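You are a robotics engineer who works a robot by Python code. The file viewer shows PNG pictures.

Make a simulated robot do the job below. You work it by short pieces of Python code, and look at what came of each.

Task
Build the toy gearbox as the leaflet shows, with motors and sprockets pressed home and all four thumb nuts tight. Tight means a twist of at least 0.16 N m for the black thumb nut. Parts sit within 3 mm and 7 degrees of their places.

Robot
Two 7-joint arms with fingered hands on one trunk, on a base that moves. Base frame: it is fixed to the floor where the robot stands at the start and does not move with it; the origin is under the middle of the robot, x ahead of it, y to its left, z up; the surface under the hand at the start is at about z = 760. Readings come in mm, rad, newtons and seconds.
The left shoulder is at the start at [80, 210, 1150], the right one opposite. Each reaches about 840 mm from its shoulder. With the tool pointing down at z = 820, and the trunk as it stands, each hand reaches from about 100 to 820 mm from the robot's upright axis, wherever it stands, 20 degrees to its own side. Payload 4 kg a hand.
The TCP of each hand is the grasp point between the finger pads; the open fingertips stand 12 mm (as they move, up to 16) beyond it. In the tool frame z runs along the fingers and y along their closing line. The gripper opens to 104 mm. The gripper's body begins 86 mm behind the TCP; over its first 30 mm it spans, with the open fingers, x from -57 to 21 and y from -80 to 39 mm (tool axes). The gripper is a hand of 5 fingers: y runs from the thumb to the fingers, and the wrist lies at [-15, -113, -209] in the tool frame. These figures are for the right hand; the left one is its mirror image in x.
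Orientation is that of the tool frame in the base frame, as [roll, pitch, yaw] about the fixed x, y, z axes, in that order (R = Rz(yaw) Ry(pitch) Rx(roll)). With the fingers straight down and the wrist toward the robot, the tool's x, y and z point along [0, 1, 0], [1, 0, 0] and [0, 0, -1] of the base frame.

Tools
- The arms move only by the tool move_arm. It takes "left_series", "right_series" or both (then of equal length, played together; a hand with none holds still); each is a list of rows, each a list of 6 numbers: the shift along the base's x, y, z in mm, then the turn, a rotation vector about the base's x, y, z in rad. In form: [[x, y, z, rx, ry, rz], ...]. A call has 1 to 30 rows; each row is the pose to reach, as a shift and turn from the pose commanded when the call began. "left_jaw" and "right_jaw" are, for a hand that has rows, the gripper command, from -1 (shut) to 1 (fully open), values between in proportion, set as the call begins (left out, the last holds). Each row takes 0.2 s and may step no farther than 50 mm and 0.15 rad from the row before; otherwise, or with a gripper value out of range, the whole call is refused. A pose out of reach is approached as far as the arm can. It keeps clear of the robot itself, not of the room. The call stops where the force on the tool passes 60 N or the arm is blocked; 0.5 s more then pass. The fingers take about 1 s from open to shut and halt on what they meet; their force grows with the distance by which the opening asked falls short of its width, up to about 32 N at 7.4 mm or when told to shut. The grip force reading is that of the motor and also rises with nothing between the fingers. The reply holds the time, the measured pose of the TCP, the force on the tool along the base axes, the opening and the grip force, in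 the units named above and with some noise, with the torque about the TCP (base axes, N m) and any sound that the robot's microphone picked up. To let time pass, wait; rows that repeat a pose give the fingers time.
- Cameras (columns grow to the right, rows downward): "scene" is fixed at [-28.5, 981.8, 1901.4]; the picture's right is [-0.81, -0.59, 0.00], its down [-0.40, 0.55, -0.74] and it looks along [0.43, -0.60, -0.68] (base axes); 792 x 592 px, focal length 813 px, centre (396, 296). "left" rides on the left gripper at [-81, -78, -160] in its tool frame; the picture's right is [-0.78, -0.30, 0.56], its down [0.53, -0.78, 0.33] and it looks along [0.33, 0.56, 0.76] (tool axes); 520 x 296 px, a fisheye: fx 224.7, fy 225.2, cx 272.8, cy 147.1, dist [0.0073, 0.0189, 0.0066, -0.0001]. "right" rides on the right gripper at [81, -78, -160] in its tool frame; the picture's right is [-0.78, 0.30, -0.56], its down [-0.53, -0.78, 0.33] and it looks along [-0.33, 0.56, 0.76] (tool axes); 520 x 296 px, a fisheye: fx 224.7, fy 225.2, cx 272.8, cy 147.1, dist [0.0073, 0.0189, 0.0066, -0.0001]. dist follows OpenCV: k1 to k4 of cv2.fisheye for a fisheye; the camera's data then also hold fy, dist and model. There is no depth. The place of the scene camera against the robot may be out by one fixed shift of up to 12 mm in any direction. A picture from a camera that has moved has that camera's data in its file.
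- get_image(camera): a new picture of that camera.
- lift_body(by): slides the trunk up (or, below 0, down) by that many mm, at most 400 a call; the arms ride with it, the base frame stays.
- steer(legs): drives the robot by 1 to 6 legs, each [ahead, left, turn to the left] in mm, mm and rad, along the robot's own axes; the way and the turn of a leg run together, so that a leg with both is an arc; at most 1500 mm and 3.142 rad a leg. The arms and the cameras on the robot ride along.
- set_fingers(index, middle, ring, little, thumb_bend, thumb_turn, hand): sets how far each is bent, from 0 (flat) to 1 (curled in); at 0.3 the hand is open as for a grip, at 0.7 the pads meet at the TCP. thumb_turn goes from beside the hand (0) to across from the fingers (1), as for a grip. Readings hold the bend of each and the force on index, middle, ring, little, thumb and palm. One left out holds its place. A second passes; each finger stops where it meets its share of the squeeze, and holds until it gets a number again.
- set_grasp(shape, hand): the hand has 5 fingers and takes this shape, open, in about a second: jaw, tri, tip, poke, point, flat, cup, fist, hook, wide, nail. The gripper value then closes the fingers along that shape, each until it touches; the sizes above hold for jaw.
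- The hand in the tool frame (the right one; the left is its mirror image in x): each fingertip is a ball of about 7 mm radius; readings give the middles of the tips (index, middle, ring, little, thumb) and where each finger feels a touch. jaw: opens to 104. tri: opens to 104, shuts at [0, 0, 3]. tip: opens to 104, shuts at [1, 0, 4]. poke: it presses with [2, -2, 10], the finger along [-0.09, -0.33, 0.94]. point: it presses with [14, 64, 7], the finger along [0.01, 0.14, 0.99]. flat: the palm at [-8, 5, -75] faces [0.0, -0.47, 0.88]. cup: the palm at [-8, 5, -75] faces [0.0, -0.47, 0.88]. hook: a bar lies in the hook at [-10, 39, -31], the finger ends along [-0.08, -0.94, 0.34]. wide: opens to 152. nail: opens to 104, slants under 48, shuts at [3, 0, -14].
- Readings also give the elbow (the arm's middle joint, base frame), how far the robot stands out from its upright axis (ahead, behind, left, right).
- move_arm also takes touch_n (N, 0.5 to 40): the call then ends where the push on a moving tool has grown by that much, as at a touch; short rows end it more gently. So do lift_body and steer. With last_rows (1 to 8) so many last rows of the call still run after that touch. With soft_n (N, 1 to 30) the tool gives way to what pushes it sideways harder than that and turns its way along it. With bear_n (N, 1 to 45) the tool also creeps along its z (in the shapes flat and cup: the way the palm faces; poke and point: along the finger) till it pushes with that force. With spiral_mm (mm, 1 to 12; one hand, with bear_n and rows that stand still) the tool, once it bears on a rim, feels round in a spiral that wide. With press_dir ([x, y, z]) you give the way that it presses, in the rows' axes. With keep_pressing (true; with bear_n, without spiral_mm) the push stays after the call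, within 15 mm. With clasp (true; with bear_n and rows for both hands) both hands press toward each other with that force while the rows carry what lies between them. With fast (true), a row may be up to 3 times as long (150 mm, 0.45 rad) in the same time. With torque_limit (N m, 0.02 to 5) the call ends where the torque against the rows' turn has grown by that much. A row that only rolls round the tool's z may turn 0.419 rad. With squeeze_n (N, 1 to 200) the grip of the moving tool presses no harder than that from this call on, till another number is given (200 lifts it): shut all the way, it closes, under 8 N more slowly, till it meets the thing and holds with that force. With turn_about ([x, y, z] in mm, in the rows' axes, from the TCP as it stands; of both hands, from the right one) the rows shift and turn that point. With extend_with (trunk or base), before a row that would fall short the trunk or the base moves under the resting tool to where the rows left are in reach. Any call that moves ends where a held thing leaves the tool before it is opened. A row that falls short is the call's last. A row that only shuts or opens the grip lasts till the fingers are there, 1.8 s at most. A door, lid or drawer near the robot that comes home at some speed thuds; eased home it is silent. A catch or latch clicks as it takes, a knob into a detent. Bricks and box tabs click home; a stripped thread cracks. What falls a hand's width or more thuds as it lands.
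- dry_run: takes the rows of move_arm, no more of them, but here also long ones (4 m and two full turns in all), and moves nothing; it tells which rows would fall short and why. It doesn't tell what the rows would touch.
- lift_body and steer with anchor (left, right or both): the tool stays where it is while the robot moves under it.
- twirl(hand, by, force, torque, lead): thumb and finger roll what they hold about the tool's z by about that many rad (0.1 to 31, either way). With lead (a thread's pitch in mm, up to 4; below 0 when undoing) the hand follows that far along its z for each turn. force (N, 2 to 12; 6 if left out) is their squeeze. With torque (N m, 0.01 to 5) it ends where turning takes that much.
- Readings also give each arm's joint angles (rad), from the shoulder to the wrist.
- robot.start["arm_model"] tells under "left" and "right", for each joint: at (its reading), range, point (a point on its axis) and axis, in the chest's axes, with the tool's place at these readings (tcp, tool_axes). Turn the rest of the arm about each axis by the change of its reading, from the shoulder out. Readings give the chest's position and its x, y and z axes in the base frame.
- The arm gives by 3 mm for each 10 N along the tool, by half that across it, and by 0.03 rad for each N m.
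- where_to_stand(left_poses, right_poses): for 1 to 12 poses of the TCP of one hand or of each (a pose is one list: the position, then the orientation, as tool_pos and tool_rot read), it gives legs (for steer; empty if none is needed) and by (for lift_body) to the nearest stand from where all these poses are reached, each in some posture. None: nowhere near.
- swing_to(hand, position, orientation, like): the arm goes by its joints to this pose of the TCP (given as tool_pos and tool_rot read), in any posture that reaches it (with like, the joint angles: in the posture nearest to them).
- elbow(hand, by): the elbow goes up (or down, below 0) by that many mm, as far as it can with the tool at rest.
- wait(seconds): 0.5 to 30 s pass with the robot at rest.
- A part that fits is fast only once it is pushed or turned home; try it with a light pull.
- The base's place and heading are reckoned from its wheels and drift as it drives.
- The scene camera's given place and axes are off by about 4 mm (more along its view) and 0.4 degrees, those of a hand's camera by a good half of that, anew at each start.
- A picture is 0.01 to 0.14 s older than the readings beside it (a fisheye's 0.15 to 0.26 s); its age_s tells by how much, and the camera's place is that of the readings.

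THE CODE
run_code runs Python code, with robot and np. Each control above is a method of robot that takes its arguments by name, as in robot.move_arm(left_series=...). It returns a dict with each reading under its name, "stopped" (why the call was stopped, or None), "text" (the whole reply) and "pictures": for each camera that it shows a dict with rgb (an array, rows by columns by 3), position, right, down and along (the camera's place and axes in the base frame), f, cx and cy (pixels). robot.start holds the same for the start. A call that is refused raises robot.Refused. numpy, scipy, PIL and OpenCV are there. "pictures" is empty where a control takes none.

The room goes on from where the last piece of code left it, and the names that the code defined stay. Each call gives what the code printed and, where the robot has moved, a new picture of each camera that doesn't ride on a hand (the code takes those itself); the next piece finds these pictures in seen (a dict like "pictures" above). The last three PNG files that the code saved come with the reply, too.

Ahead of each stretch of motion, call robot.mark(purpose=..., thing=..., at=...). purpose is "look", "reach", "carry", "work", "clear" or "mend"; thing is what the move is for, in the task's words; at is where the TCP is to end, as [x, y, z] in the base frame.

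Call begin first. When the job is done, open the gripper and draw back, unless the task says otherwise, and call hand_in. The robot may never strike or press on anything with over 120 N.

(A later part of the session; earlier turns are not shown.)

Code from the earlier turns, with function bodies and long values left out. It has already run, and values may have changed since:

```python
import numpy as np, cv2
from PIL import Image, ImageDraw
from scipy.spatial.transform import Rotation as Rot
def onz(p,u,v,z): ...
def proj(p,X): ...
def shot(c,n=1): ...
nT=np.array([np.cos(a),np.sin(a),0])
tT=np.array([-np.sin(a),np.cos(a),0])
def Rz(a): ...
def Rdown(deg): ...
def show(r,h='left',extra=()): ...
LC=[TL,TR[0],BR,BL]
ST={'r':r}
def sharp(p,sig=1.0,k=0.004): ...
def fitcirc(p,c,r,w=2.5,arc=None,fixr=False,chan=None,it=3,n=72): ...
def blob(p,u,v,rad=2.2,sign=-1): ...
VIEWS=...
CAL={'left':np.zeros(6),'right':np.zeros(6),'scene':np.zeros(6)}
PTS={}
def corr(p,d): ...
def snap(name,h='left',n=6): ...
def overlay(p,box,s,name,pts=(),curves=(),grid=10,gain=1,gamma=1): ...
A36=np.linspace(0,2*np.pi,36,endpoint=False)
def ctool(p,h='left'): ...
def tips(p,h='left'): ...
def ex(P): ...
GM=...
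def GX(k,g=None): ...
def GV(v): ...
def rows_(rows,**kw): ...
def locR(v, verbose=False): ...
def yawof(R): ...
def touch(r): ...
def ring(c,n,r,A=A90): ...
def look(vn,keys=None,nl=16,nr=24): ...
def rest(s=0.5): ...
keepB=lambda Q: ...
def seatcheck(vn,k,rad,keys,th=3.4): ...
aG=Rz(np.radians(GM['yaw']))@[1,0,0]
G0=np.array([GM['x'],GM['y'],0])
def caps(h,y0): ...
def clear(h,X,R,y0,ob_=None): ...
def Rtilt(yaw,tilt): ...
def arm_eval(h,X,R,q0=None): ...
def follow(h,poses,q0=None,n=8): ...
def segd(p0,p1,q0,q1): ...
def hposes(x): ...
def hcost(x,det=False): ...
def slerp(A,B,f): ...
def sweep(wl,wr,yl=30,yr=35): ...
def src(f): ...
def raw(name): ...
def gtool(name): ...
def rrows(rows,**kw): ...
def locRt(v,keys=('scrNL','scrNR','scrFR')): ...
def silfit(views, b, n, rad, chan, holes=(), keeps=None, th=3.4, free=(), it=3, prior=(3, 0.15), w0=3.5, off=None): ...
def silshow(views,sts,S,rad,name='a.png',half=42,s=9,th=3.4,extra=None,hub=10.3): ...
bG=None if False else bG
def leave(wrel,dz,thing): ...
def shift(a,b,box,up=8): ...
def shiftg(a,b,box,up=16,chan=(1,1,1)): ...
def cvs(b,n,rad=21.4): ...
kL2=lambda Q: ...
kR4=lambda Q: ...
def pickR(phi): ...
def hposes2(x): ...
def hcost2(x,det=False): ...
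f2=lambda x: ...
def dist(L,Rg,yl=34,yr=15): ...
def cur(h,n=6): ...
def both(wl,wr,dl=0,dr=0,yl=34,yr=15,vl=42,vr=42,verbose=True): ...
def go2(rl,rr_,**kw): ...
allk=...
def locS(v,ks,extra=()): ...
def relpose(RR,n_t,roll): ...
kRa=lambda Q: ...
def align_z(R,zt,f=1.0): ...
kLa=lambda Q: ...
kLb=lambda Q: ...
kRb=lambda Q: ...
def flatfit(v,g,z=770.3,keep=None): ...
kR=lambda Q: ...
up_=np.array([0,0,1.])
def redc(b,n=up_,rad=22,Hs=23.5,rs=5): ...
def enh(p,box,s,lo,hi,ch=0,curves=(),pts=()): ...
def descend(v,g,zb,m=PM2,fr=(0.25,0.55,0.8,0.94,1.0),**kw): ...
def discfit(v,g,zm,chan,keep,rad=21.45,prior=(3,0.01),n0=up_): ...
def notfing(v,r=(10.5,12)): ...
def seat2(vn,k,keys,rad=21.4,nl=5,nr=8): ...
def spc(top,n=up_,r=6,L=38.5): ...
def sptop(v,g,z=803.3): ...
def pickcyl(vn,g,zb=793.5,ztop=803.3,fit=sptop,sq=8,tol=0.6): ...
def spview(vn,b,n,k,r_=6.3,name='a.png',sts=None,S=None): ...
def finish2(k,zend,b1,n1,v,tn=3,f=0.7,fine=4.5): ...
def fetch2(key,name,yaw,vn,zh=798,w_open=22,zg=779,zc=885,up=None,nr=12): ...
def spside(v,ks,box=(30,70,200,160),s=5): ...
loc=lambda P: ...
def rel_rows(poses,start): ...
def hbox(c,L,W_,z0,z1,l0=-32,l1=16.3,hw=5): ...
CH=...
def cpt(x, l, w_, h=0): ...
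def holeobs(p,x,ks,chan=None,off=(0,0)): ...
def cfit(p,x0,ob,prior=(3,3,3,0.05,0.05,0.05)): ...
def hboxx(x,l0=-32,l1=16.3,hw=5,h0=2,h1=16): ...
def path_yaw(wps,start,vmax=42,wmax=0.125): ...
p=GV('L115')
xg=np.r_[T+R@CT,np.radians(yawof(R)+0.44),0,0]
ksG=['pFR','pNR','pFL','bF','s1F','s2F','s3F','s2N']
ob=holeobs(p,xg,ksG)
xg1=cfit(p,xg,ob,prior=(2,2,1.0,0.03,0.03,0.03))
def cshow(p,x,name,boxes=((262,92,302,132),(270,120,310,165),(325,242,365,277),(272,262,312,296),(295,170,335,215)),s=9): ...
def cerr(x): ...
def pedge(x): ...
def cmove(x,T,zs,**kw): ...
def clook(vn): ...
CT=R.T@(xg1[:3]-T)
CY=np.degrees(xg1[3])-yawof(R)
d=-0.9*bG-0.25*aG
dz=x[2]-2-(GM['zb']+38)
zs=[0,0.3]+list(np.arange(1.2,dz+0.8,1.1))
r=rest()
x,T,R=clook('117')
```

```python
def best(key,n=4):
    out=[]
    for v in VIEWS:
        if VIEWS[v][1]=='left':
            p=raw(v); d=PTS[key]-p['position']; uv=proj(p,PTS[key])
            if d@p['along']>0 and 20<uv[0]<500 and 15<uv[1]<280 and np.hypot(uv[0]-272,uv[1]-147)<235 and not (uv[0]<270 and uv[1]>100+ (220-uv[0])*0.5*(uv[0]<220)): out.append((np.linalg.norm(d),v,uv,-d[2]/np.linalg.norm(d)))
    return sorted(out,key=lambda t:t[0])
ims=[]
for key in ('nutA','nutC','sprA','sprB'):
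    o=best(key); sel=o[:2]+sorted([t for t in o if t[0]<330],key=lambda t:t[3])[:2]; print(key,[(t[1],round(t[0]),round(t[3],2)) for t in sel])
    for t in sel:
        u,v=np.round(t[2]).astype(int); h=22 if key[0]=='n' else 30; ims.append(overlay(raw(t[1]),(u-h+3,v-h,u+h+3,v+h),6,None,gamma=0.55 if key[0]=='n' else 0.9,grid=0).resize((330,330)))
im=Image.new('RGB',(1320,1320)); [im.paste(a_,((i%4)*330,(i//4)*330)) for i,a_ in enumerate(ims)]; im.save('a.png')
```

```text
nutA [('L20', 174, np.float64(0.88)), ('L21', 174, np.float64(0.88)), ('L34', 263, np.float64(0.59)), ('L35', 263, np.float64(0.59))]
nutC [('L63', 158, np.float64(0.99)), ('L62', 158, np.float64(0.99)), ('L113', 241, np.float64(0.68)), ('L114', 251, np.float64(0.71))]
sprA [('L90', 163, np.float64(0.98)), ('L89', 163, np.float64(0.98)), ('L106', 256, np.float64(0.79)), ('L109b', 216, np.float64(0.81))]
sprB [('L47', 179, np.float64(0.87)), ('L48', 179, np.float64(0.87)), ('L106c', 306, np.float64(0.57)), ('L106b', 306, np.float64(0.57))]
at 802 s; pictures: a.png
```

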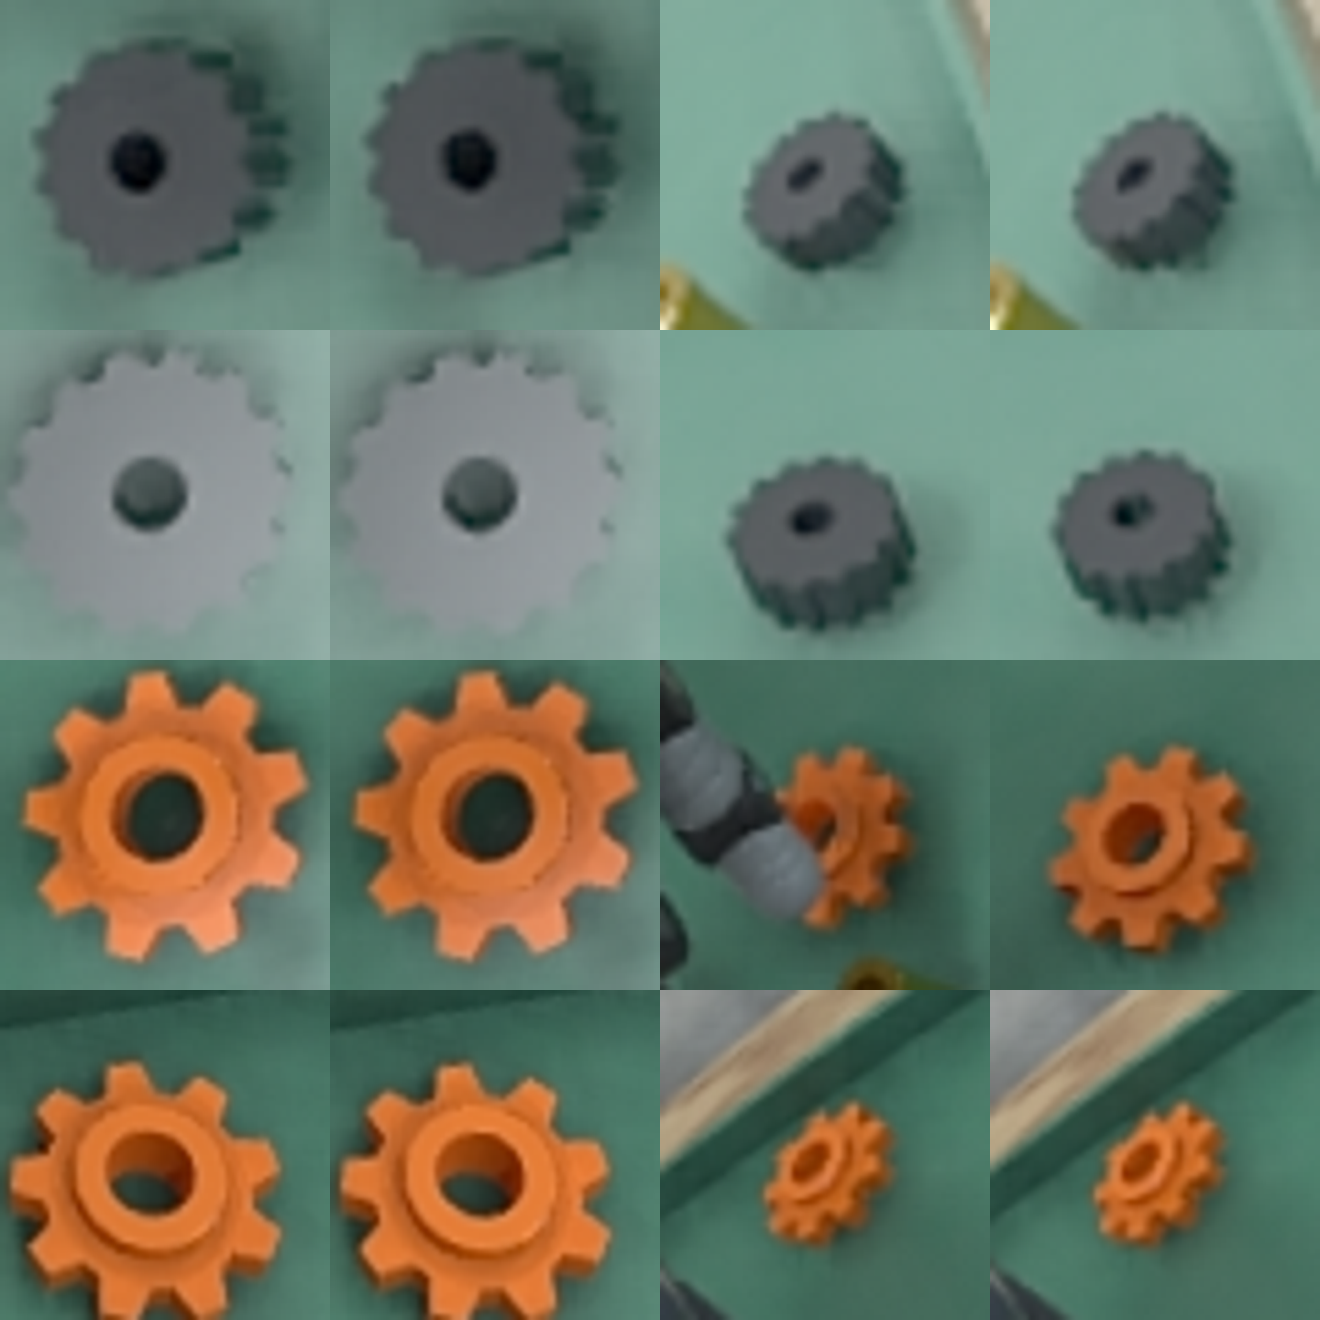

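```python
import inspect
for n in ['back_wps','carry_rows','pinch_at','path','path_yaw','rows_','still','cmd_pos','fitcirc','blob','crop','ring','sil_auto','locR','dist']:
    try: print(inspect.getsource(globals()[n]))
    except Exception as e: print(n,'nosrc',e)
print(Rdown(0),Rdown(-14))
print({k:np.round(v,1) for k,v in PTS.items()})
print(nT,tT)
for k in ['postFL','postFR','postNL','postNR','pinrF','pinrN']: print(k,GX(k).round(1))
print([k for k in VIEWS if VIEWS[k][1]=='scene'])
```

```text
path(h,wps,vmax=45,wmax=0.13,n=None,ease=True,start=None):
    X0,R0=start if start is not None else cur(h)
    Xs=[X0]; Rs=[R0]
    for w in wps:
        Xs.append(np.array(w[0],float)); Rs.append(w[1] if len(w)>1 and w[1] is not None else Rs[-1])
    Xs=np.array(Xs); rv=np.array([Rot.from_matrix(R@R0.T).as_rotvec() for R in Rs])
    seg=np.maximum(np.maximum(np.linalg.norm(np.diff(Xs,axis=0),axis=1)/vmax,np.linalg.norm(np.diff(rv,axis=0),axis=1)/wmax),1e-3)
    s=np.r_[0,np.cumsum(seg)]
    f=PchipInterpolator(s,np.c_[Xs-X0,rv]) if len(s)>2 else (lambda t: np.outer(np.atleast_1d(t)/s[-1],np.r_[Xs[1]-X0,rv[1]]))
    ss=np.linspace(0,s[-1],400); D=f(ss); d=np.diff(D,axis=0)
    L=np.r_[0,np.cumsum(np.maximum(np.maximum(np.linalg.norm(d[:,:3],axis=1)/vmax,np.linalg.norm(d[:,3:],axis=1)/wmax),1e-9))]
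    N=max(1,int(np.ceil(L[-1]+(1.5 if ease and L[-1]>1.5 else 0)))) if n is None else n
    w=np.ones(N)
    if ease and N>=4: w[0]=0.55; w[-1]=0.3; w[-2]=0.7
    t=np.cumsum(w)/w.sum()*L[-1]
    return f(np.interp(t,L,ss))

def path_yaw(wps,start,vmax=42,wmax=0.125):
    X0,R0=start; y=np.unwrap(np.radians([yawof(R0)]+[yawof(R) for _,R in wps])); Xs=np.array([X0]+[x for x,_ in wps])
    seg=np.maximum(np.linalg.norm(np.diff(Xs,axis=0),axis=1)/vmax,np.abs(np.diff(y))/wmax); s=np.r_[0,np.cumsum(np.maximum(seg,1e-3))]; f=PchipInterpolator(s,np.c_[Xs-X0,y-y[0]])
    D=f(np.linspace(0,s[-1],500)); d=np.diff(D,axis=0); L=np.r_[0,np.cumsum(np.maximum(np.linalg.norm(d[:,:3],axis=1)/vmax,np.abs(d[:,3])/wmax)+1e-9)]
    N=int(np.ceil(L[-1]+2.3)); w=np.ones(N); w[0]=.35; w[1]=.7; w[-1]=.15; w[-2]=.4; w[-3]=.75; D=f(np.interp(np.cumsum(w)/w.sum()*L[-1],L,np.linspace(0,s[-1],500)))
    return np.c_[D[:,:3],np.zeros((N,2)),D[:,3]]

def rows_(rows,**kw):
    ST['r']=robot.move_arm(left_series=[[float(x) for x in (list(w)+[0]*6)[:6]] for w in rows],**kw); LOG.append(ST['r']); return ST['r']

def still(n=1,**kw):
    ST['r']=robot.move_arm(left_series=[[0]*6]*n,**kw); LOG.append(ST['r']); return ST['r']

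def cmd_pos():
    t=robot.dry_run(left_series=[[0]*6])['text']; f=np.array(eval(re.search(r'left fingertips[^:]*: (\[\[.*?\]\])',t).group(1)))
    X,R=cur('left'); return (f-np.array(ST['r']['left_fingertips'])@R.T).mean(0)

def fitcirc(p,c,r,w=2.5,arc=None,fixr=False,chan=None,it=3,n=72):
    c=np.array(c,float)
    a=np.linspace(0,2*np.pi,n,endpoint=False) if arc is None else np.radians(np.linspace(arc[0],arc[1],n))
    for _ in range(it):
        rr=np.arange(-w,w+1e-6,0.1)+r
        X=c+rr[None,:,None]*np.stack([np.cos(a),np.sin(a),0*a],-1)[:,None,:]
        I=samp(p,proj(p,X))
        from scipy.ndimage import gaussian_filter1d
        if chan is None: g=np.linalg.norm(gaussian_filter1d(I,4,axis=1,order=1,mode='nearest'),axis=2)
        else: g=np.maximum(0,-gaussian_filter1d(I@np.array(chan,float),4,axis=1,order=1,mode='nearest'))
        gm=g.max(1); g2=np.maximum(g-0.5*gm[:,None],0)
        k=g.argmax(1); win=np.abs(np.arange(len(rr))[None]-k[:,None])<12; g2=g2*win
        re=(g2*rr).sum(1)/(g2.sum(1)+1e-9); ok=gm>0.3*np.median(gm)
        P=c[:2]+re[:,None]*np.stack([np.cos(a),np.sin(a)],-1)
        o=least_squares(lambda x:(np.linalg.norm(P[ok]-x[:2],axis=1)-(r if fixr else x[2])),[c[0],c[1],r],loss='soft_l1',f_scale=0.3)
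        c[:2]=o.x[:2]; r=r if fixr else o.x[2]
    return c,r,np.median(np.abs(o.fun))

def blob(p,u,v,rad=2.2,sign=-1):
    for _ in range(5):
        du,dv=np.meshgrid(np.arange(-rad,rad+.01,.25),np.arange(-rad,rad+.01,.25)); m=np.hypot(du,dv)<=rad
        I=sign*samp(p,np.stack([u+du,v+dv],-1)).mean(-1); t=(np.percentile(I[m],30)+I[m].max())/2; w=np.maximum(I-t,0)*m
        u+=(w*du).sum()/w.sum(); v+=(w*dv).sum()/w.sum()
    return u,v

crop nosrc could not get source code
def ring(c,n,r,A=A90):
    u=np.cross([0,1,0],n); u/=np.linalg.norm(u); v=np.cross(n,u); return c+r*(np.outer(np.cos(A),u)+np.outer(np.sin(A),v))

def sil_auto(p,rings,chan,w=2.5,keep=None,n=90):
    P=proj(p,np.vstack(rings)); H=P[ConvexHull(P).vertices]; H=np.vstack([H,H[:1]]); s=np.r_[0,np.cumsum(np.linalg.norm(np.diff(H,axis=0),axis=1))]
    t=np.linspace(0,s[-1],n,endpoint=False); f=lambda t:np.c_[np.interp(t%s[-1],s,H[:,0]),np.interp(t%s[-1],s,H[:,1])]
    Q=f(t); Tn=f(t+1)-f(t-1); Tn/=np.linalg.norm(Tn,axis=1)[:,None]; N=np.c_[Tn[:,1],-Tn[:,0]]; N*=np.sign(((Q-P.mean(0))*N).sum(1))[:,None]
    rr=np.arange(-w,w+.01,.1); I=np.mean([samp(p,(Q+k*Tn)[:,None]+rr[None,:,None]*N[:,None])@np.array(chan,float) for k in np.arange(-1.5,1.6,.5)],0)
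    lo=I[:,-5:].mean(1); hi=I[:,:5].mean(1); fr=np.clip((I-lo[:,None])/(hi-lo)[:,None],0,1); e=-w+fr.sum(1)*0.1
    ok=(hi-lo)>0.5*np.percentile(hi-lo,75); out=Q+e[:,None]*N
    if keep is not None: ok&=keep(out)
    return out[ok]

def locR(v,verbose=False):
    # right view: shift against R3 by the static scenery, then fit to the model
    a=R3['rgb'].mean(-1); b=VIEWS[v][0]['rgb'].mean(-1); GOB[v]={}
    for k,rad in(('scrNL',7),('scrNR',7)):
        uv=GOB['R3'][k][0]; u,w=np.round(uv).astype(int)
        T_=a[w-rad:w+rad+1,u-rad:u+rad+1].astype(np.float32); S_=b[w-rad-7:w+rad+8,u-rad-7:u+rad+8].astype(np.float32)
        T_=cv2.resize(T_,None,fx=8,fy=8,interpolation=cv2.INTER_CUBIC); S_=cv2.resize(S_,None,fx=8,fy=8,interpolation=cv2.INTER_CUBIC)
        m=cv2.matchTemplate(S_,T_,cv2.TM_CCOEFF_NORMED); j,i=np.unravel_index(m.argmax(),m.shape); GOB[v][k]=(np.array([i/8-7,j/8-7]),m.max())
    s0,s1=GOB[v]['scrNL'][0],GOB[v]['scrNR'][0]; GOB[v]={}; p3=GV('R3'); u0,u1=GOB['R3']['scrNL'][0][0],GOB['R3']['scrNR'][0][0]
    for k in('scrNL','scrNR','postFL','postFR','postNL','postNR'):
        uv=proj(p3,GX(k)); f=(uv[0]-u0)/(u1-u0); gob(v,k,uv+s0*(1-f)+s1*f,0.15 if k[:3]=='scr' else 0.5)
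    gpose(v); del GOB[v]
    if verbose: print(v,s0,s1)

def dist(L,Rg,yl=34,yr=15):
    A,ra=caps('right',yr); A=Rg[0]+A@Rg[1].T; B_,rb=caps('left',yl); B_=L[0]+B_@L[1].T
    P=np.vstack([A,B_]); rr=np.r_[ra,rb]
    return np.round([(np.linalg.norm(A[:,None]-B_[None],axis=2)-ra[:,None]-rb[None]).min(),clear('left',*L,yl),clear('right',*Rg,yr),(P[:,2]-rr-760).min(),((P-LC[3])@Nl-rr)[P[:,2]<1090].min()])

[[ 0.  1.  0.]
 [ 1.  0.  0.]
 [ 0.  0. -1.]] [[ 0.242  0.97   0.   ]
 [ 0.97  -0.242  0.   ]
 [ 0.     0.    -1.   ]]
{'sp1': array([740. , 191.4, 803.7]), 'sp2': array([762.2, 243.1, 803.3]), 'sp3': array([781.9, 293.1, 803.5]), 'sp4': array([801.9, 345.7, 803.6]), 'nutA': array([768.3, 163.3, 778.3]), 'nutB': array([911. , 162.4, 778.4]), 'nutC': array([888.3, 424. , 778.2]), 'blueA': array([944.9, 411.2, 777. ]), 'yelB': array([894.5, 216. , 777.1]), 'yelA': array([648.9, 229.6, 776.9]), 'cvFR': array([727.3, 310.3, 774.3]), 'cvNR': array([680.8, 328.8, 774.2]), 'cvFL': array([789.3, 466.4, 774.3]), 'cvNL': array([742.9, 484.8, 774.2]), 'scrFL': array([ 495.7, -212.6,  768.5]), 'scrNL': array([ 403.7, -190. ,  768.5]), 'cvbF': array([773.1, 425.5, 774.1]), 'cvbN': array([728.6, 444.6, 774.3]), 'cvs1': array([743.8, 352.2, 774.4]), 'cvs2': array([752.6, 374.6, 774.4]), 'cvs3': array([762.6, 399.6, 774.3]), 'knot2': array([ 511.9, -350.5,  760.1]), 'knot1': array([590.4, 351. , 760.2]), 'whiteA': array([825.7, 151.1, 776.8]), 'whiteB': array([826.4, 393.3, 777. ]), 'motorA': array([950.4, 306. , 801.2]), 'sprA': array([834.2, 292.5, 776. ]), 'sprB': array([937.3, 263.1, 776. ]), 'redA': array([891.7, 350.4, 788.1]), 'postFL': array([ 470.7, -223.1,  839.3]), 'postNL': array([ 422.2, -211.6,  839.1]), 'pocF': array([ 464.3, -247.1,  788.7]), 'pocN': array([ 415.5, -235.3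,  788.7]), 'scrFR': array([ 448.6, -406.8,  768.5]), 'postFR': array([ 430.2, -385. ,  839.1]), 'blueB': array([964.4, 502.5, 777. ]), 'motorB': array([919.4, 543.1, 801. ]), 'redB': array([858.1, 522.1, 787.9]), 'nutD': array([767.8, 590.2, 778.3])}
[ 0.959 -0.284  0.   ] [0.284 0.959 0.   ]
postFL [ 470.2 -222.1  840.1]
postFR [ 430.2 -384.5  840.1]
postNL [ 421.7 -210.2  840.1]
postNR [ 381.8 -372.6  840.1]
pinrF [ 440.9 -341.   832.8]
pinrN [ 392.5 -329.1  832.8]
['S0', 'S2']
at 802 s; pictures: none, as the robot has not moved
```

```python
sc=shot('scene',8)
Image.fromarray(np.clip(sc['rgb'],0,255).astype(np.uint8)).save('a.png')
q=corr(sc,CAL['scene']) if 'scene' in CAL else sc
uv=np.array([proj(q,PTS[k]) for k in ['nutA','nutB','nutC','nutD','sprA','sprB']]); print(uv.round(1))
b=(int(uv[:,0].min()-25),int(uv[:,1].min()-25),int(uv[:,0].max()+25),int(uv[:,1].max()+25))
overlay(q,b,5,'b.png',gamma=0.8,grid=20)
```

```text
[[304.2 330.4]
 [250.8 301.1]
 [161.3 385.1]
 [135.4 479.6]
 [233.5 356. ]
 [206.  324.8]]
at 806 s; pictures: a.png, b.png
```

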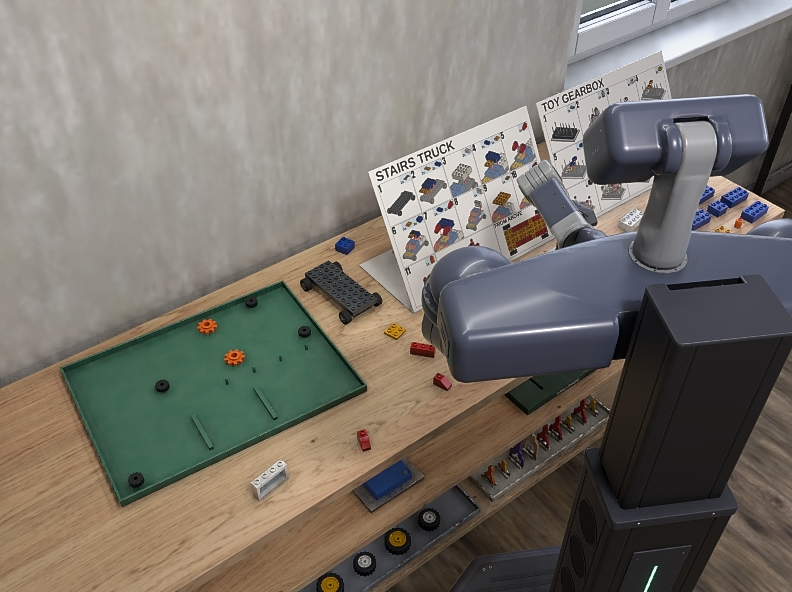

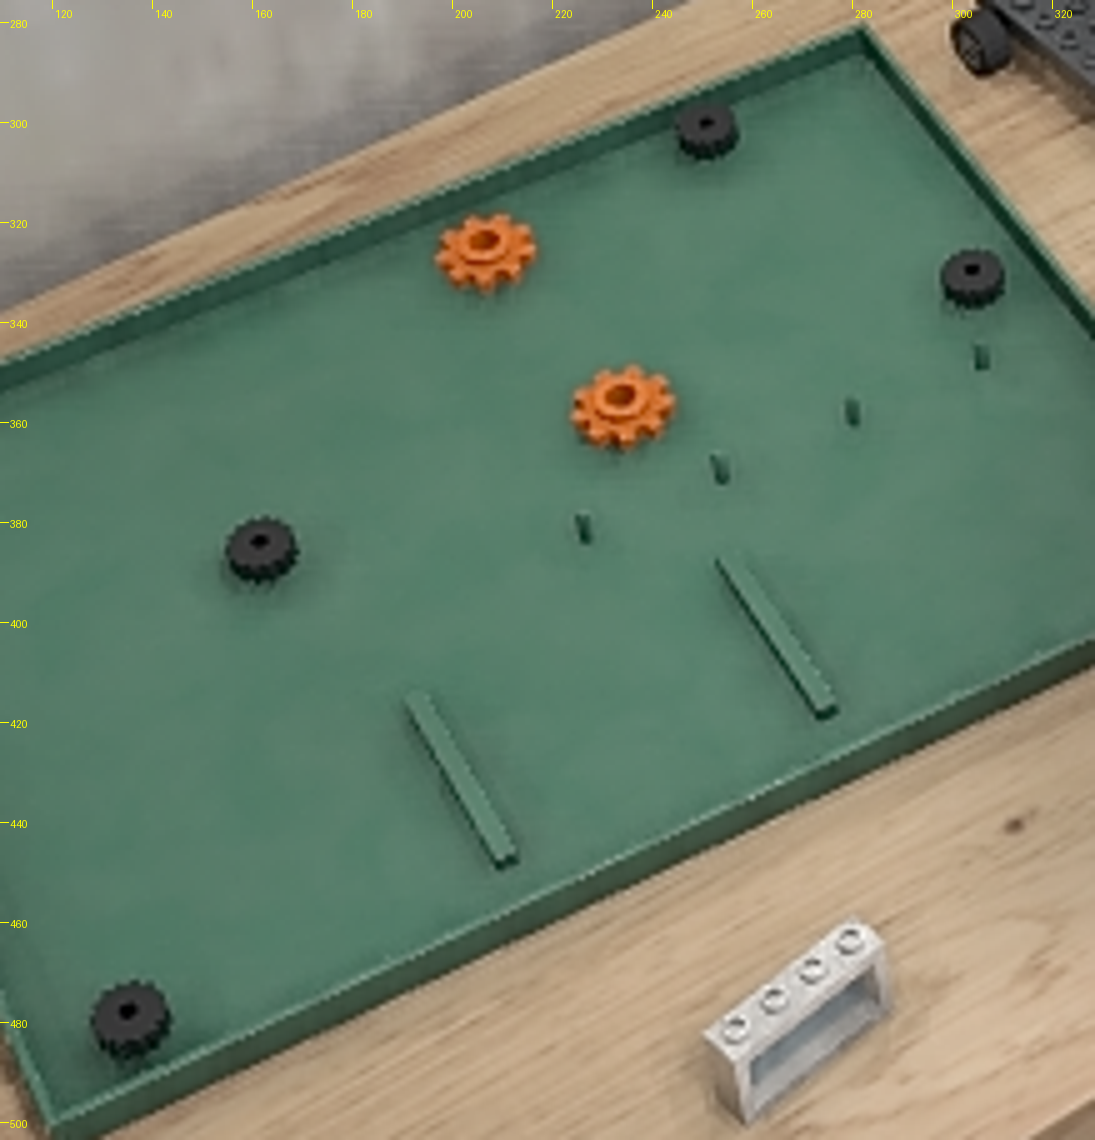

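```python
# earlier views that show nuts closely
out=[]
for v,(p,h,e) in VIEWS.items():
    if h=='scene': continue
    try: q=raw(v)
    except Exception as ex: continue
    for k in ['nutA','nutB','nutC','nutD','sprA','sprB']:
        d=PTS[k]-q['position']
        if d@q['along']<=0: continue
        uv=proj(q,PTS[k])
        if 15<uv[0]<505 and 15<uv[1]<280: out.append((round(float(np.linalg.norm(d))),v,k,uv.round(0).tolist(),round(float(np.degrees(np.arcsin(-d[2]/np.linalg.norm(d))))),e))
for o in sorted(out)[:40]: print(o)
```

```text
(158, 'L62', 'nutC', [396.0, 255.0], 83, 1)
(158, 'L63', 'nutC', [396.0, 255.0], 83, 1)
(163, 'L89', 'sprA', [368.0, 222.0], 80, 1)
(163, 'L90', 'sprA', [368.0, 222.0], 80, 1)
(165, 'L47', 'sprA', [484.0, 269.0], 71, 1)
(165, 'L48', 'sprA', [484.0, 268.0], 71, 1)
(172, 'L64', 'nutC', [399.0, 254.0], 84, 1)
(172, 'L65', 'nutC', [399.0, 254.0], 84, 1)
(172, 'L66', 'nutC', [399.0, 254.0], 84, 1)
(174, 'L20', 'nutA', [298.0, 252.0], 62, 1)
(174, 'L21', 'nutA', [298.0, 252.0], 62, 1)
(175, 'L28', 'sprA', [379.0, 121.0], 63, 1)
(176, 'L113', 'sprA', [453.0, 157.0], 71, 1)
(176, 'L29', 'sprA', [382.0, 123.0], 63, 1)
(177, 'L94', 'nutC', [383.0, 120.0], 63, 1)
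(179, 'L47', 'sprB', [450.0, 108.0], 61, 1)
(179, 'L48', 'sprB', [450.0, 108.0], 61, 1)
(179, 'L61', 'nutC', [399.0, 256.0], 83, 1)
(180, 'L95', 'nutC', [381.0, 119.0], 63, 1)
(181, 'L13', 'nutC', [423.0, 145.0], 70, 1)
(181, 'L14', 'nutC', [425.0, 145.0], 70, 1)
(181, 'L41', 'nutA', [425.0, 277.0], 78, 1)
(182, 'L4', 'nutB', [456.0, 136.0], 66, 1)
(182, 'L5', 'nutB', [456.0, 136.0], 66, 1)
(183, 'L47', 'nutC', [280.0, 257.0], 57, 1)
(183, 'L48', 'nutC', [280.0, 257.0], 57, 1)
(184, 'L4', 'sprB', [330.0, 180.0], 66, 1)
(184, 'L5', 'sprB', [330.0, 180.0], 66, 1)
(187, 'L42', 'nutB', [314.0, 133.0], 56, 1)
(187, 'L43', 'nutB', [315.0, 135.0], 56, 1)
(187, 'L88', 'sprA', [376.0, 221.0], 82, 1)
(188, 'L46', 'sprA', [466.0, 265.0], 75, 1)
(188, 'L96', 'nutC', [381.0, 124.0], 64, 1)
(190, 'L114', 'sprA', [451.0, 162.0], 72, 1)
(192, 'L22', 'nutA', [308.0, 250.0], 65, 1)
(193, 'L112', 'sprA', [449.0, 169.0], 73, 1)
(196, 'L19', 'nutA', [316.0, 253.0], 66, 1)
(198, 'L27', 'sprA', [386.0, 133.0], 66, 1)
(199, 'L12', 'nutC', [423.0, 154.0], 73, 1)
(200, 'L46', 'sprB', [441.0, 125.0], 65, 1)
at 806 s; pictures: none, as the robot has not moved
```

```python
ims=[]
lst=[o for o in sorted(out) if o[2].startswith('nut')]
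lst2=sorted([o for o in lst if o[0]<330],key=lambda o:o[4])[:6]; print(lst2)
for v,k in [('L62','nutC'),('L20','nutA'),('L47','nutC'),('L42','nutB')]+[(o[1],o[2]) for o in lst2[:4]]:
    q=raw(v); u,w=np.round(proj(q,PTS[k]-[0,0,5])).astype(int); c=PTS[k]
    ims.append(overlay(q,(u-24,w-24,u+24,w+24),8,None,curves=[ring(c,up_,12,A36),ring(np.r_[c[:2],764.5],up_,12,A36)],gamma=0.55))
im=Image.new('RGB',(384*4,384*2))
for i,x in enumerate(ims): im.paste(x,(384*(i%4),384*(i//4)))
im.save('a.png')
```

```text
[(325, 'L106b', 'nutC', [181.0, 195.0], 32, 1), (325, 'L106c', 'nutC', [181.0, 195.0], 32, 1), (316, 'L100b', 'nutB', [237.0, 85.0], 33, 1), (317, 'L100c', 'nutB', [238.0, 84.0], 33, 1), (299, 'L103b', 'nutB', [269.0, 63.0], 35, 1), (299, 'L103c', 'nutB', [269.0, 63.0], 35, 1)]
at 806 s; pictures: a.png
```

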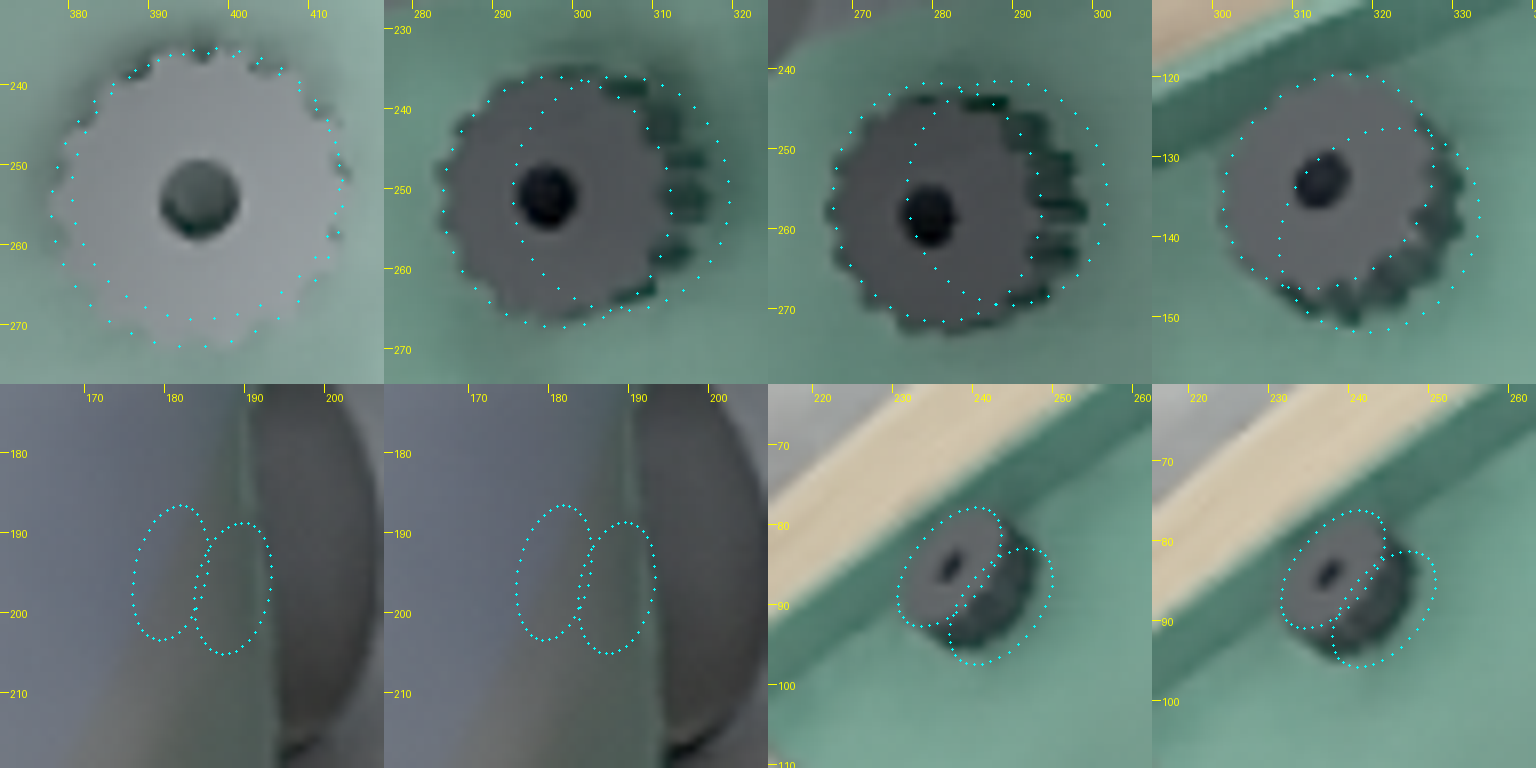

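```python
q=corr(sc,CAL['scene'])
ims=[]
for (u,v) in [(282,283),(63,369),(122,500),(366,388)]:
    ims.append(overlay(q,(u-22,v-22,u+22,v+22),10,None,gamma=0.8,grid=5))
im=Image.new('RGB',(880,880))
for i,x in enumerate(ims): im.paste(x,(440*(i%2),440*(i//2)))
im.save('a.png')
for v in VIEWS:
    if v[0]=='L' and VIEWS[v][1]=='left':
        X,R=ctool(VIEWS[v][0])
        if X[0]>700 and X[2]<800 and v[-1].isdigit(): print(v,X.round(0),round(yawof(R)),end=' | ')
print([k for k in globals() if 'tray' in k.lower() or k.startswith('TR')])
```

```text
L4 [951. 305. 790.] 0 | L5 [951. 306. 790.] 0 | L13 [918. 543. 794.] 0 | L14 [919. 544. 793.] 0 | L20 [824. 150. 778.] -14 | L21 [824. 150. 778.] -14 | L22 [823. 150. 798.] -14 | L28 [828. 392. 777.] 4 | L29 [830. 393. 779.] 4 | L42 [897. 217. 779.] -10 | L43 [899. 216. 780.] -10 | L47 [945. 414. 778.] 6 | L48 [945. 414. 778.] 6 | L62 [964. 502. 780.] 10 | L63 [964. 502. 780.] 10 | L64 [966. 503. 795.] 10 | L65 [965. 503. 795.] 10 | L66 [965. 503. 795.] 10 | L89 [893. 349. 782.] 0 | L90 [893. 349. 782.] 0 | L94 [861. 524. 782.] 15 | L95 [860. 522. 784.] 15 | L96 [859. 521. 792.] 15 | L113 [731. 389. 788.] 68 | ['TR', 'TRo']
at 806 s; pictures: a.png
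```

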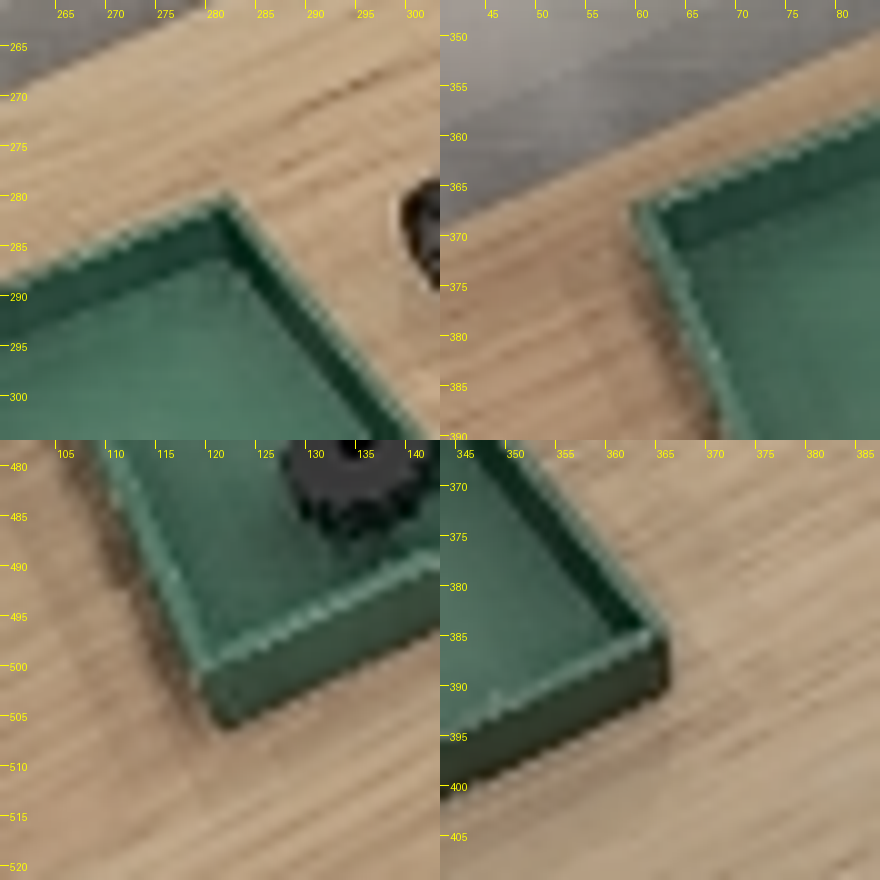

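```python
q=GV('S2') if 'S2' in VIEWS else q
q=corr(sc,CAL['scene'])
b=onz(q,122.3,506.3,760); b2=onz(q,366.7,390.2,760)
for z in (776,778,780): print(z,onz(q,119.5,501,z).round(1),b.round(1),onz(q,366.2,384.4,z).round(1),b2.round(1))
TC=np.array([onz(q,*uv,778) for uv in [(282,280.3),(60.3,366.7),(120,500.2),(365.3,384.3)]]); print(TC.round(1))
for k in ['nutA','nutB','nutC','nutD','sprA','sprB']:
    ds=[]
    for i in range(4):
        e=TC[(i+1)%4]-TC[i]; e/=np.linalg.norm(e); ds.append(abs(np.cross(e[:2],(PTS[k]-TC[i])[:2])))
    print(k,'far,left,near,right',np.round(ds,1))
e=TC[0]-TC[3]; print(np.degrees(np.arctan2(e[1],e[0])))
print(ST['r']['text'])
```

```text
776 [758.6 632.  776. ] [758.3 631.1 760. ] [586.6 202.3 776. ] [586.1 202.  760. ]
778 [757.2 632.6 778. ] [758.3 631.1 760. ] [585.6 203.7 778. ] [586.1 202.  760. ]
780 [755.8 633.2 780. ] [758.3 631.1 760. ] [584.5 205.  780. ] [586.1 202.  760. ]
[[ 902.5   76.8  778. ]
 [1075.6  502.8  778. ]
 [ 757.8  631.1  778. ]
 [ 587.   204.4  778. ]]
nutA far,left,near,right [156.8 429.9 183.6  29.8]
nutB far,left,near,right [ 24.3 377.3 316.4  82.5]
nutC far,left,near,right [143.9 143.2 198.1 316.5]
nutD far,left,near,right [318.1  34.2  24.5 425.4]
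sprA far,left,near,right [144.5 285.4 196.7 174.3]
sprB far,left,near,right [ 37.9 274.1 303.4 185.7]
-22.019340783008012
time: 796.7
left_tool_pos: [429.6, -288.9, 844.5]
left_tool_rot: [3.139, 0.003, -0.237]
left_force: [-1.2, -1.5, 0.7]
left_mean force: [-0.55, -1.29, 0.72]
left_wrist_torque: [0.07, -0.02, 0.0]
left_gripper_width: 44.0
left_grip_force: 14.6
left_shape: tip
left_bend: [0.5, 1.0, 1.0, 1.0, 0.56, 1.0]
left_finger forces: [14.8, 0.0, 0.0, 0.0, 13.9, 0.1]
left_fingertips: [[-1.0, 32.4, 3.9], [9.4, -2.8, -57.7], [24.7, -3.5, -66.2], [36.7, -4.1, -71.0], [-0.9, -27.0, 3.1]]
left_touch: [[-1.3, 27.7, 4.0], -, -, -, [-1.2, -22.6, 3.7]]
left_joint angles: [-1.028, 1.353, 1.548, 1.056, -0.768, -1.189, -1.187]
left_elbow: [241.3, 13.9, 1078.1]
right_tool_pos: [235.5, -380.7, 827.1]
right_tool_rot: [2.674, -0.371, 0.771]
right_force: [0.1, 0.1, -0.6]
right_mean force: [0.03, -0.17, -0.38]
right_wrist_torque: [-0.01, 0.02, 0.04]
right_gripper_width: 96.8
right_grip_force: 0.1
right_shape: tip
right_bend: [0.31, 0.93, 0.95, 0.96, 0.34, 0.97]
right_finger forces: [0.0, 0.1, 0.0, 0.0, 0.1, 0.0]
right_fingertips: [[0.5, 56.8, 3.6], [-8.6, -4.4, -49.0], [-25.5, -6.7, -55.9], [-35.9, -8.0, -62.0], [-0.3, -59.6, 1.8]]
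right_joint angles: [0.295, 0.08, 0.431, 1.798, 0.883, -1.145, -0.572]
right_elbow: [44.7, 0.4, 841.9]
trunk travel left (down, up): [-517.0, 323.0]
robot x, y, heading: [132.1, 202.9, -0.802]
stands out: [628.0, 270.0, 297.0, 448.0]
chest position: [130.3, 200.5, 1143.2]
chest axes: [[0.6957, -0.7183, -0.0022], [0.7183, 0.6957, 0.0016], [0.0004, -0.0027, 1.0]]
at 806 s; pictures: none, as the robot has not moved
```

```python
r=leave(58,30,'cover'); r=rest()
T,R=look('118',keys=['scrFL','scrNL','scrFR','scrNR','postFL','postFR','postNL','postNR'],nl=6,nr=12)
print(T,yawof(R))
pl=GV('L118'); pr=GV('R118')
im1=overlay(pl,(130,0,450,296),3,None,pts=[GX(k) for k in ['postFL','postFR','postNL','postNR']],gamma=0.7,grid=20); im1.save('a.png')
uv=proj(pr,np.array([GX(k) for k in ['postFL','postFR','postNL','postNR']])); print(uv)
overlay(sharp(pr,1.0,0.015),(int(uv[:,0].min()-20),int(uv[:,1].min()-25),int(uv[:,0].max()+20),int(uv[:,1].max()+45)),7,'b.png',gamma=0.7,grid=10)
```

```text
left at [431.5, -288.3, 875.4] None [0.0, 0.0, 0.0, 0.0, 0.1, 0.1]
L118 delta [ 1.22  0.74 -0.15] [-1.1  1.6  0.6] {'scrNL': [0.0, 0.0], 'scrNR': [0.0, 0.1], 'postNL': [-0.2, -0.2], 'postNR': [0.2, -0.1]}
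[ 428.937 -287.519  872.863] -103.62122230833484
[[ 55.06   84.686]
 [178.436  83.286]
 [ 42.736 103.15 ]
 [185.174  99.039]]
at 818 s; pictures: scene, a.png, b.png
```

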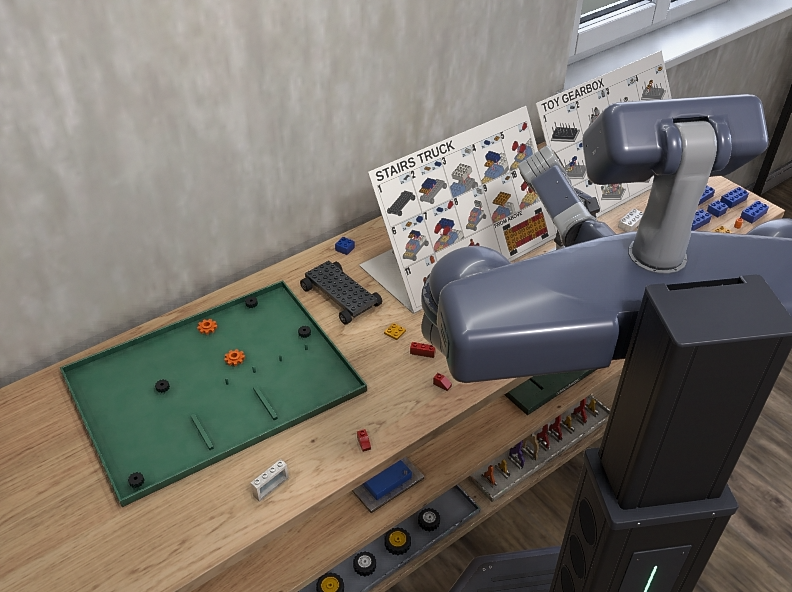

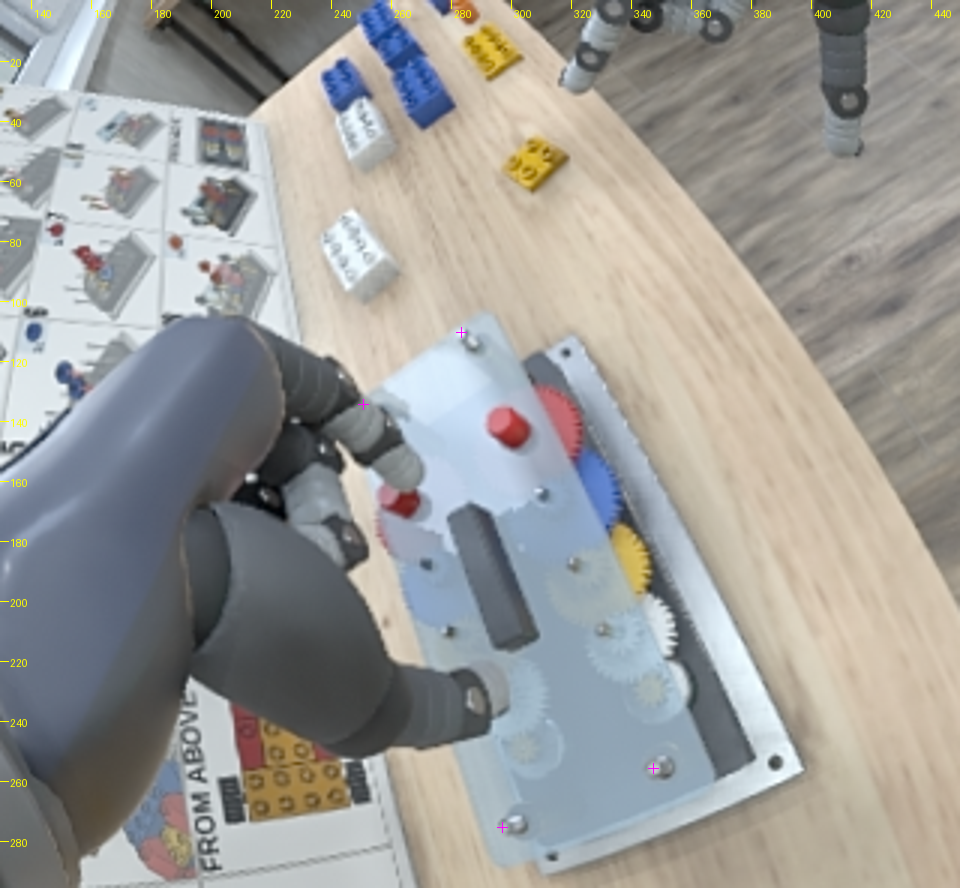

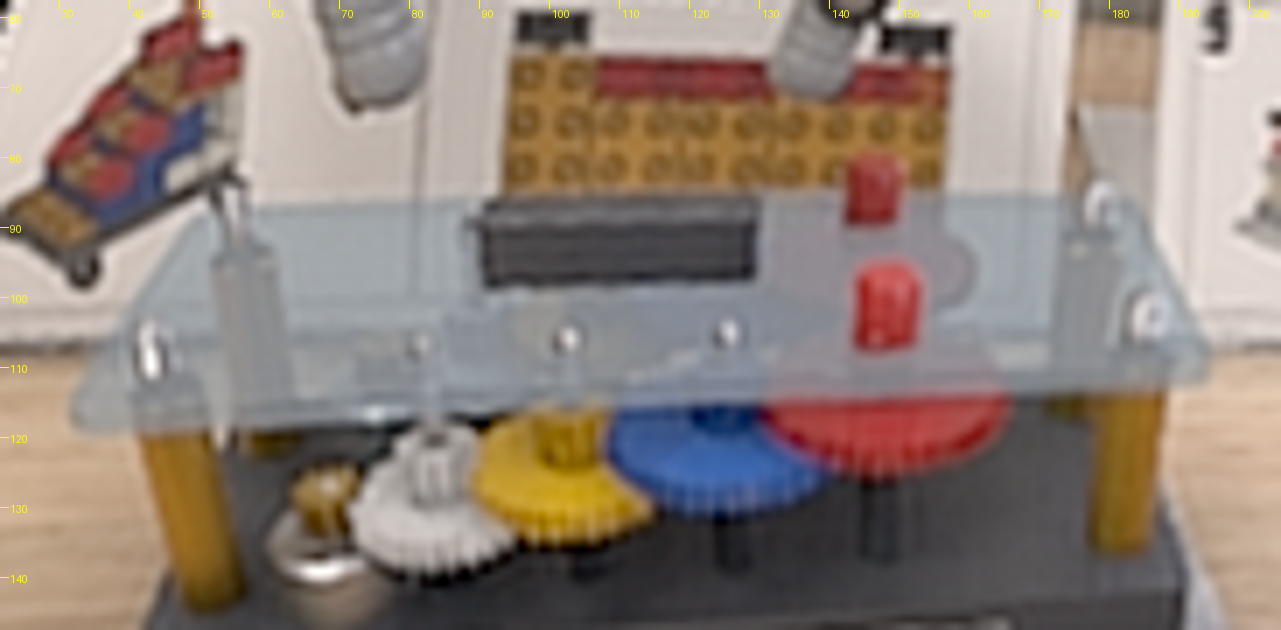

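```python
pl=GV('L118'); ims=[]
c=np.r_[GX('pinrN')[:2],843.6]; u,w=np.round(proj(pl,c)).astype(int)
ims.append(overlay(sharp(pl,1.0,0.015),(u-14,w-14,u+14,w+14),18,None,gamma=0.9,grid=5))
for v,k in [('L89','sprA'),('L113','sprA')]:
    q=raw(v); u,w=np.round(proj(q,PTS[k])).astype(int); ims.append(overlay(q,(u-31,w-31,u+32,w+32),8,None,gamma=0.9))
im=Image.new('RGB',(504*3,504))
for i,x in enumerate(ims): im.paste(x,(504*i,0))
im.save('a.png')
print([ (v,round(float(np.linalg.norm(VIEWS[v][0]['position']-LC.mean(0))))) for v in VIEWS if VIEWS[v][1]!='scene'][:12]); print(LC)
```

```text
Traceback (most recent call last):
  File "code216", line 9, in <module>
    print([ (v,round(float(np.linalg.norm(VIEWS[v][0]['position']-LC.mean(0))))) for v in VIEWS if VIEWS[v][1]!='scene'][:12]); print(LC)
                                                                  ^^^^^^^
AttributeError: 'list' object has no attribute 'mean'
at 818 s; pictures: a.png
```

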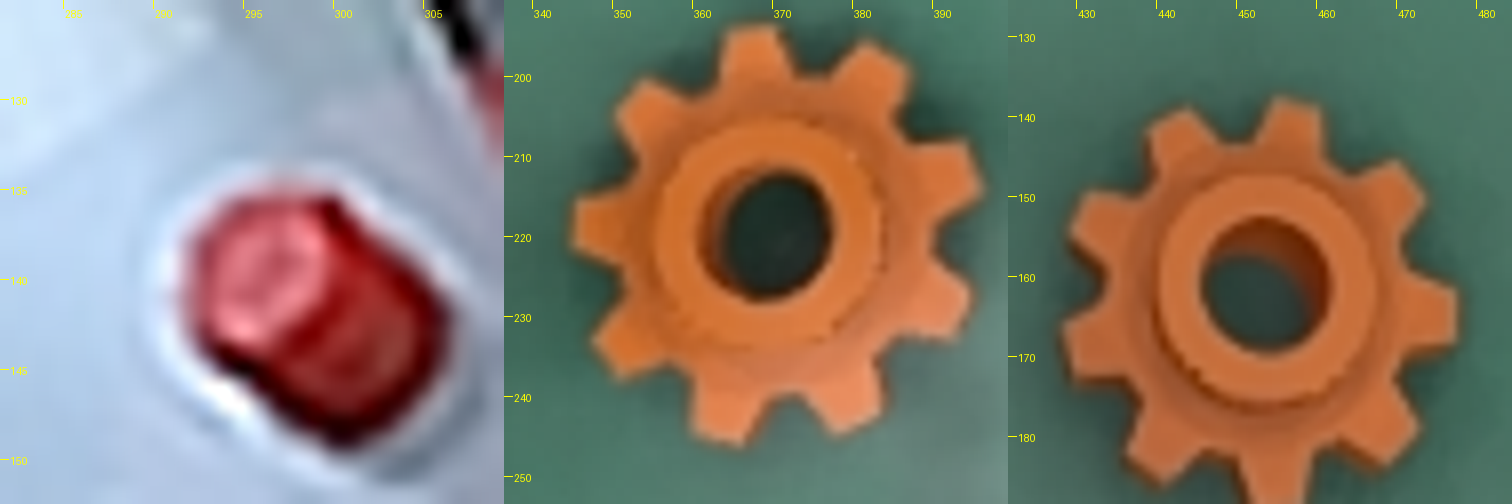

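```python
fetch2('nutC','thumb nut',2,'119',zh=793,w_open=34,zg=777,nr=10)
def nutop(v,g,z=778.3,name='a.png'):
    p=raw(v); uv=blob(p,*proj(p,np.r_[g[:2],z]),4.5); c,rr,e=fitcirc(p,onz(p,*uv,z),3.0,w=1.6,chan=(-1,-1,-1))
    X,R=ctool(VIEWS[v][0]); print('hole',c.round(2),round(rr,2),round(e,2),'in tool',(R.T@(c-X)).round(2))
    u,w=np.round(proj(p,c)).astype(int)
    if name: overlay(p,(u-32,w-32,u+32,w+32),12,name,curves=[ring(c,up_,12,A36),ring(c-[0,0,10],up_,12,A36),ring(c,up_,3,A36)],pts=list(tips(VIEWS[v][0])[[0,4]]),gamma=0.6)
    return c
g=nutop('L119',PTS['nutC'])
```

```text
stopped: None t 830.1
  tool_pos [889.2, 422.6, 798.4];  tool_rot [-3.14, -0.005, 1.601];  force [0.6, -0.1, 0.2];  wrist_torque [-0.02, -0.03, 0.01];  gripper_width 33.7;  grip_force 0.0;  finger forces [0.1, 0.0, 0.0, 0.0, 0.1, 0.0];  elbow [602.2, 190.7, 1042.0];  fingertips [[0.1, 23.7, 4.2], [9.0, -4.3, -46.7], [25.3, -7.3, -54.9], [35.8, -7.9, -61.7], [1.7, -25.5, 2.9]];  joint angles [0.503, 1.229, 1.564, 1.166, -0.705, -1.052, -1.038];
hole [888.27 424.23 778.3 ] 3.1 0.08 in tool [ 1.59 -1.32 20.53]
at 835 s; pictures: scene, a.png
```

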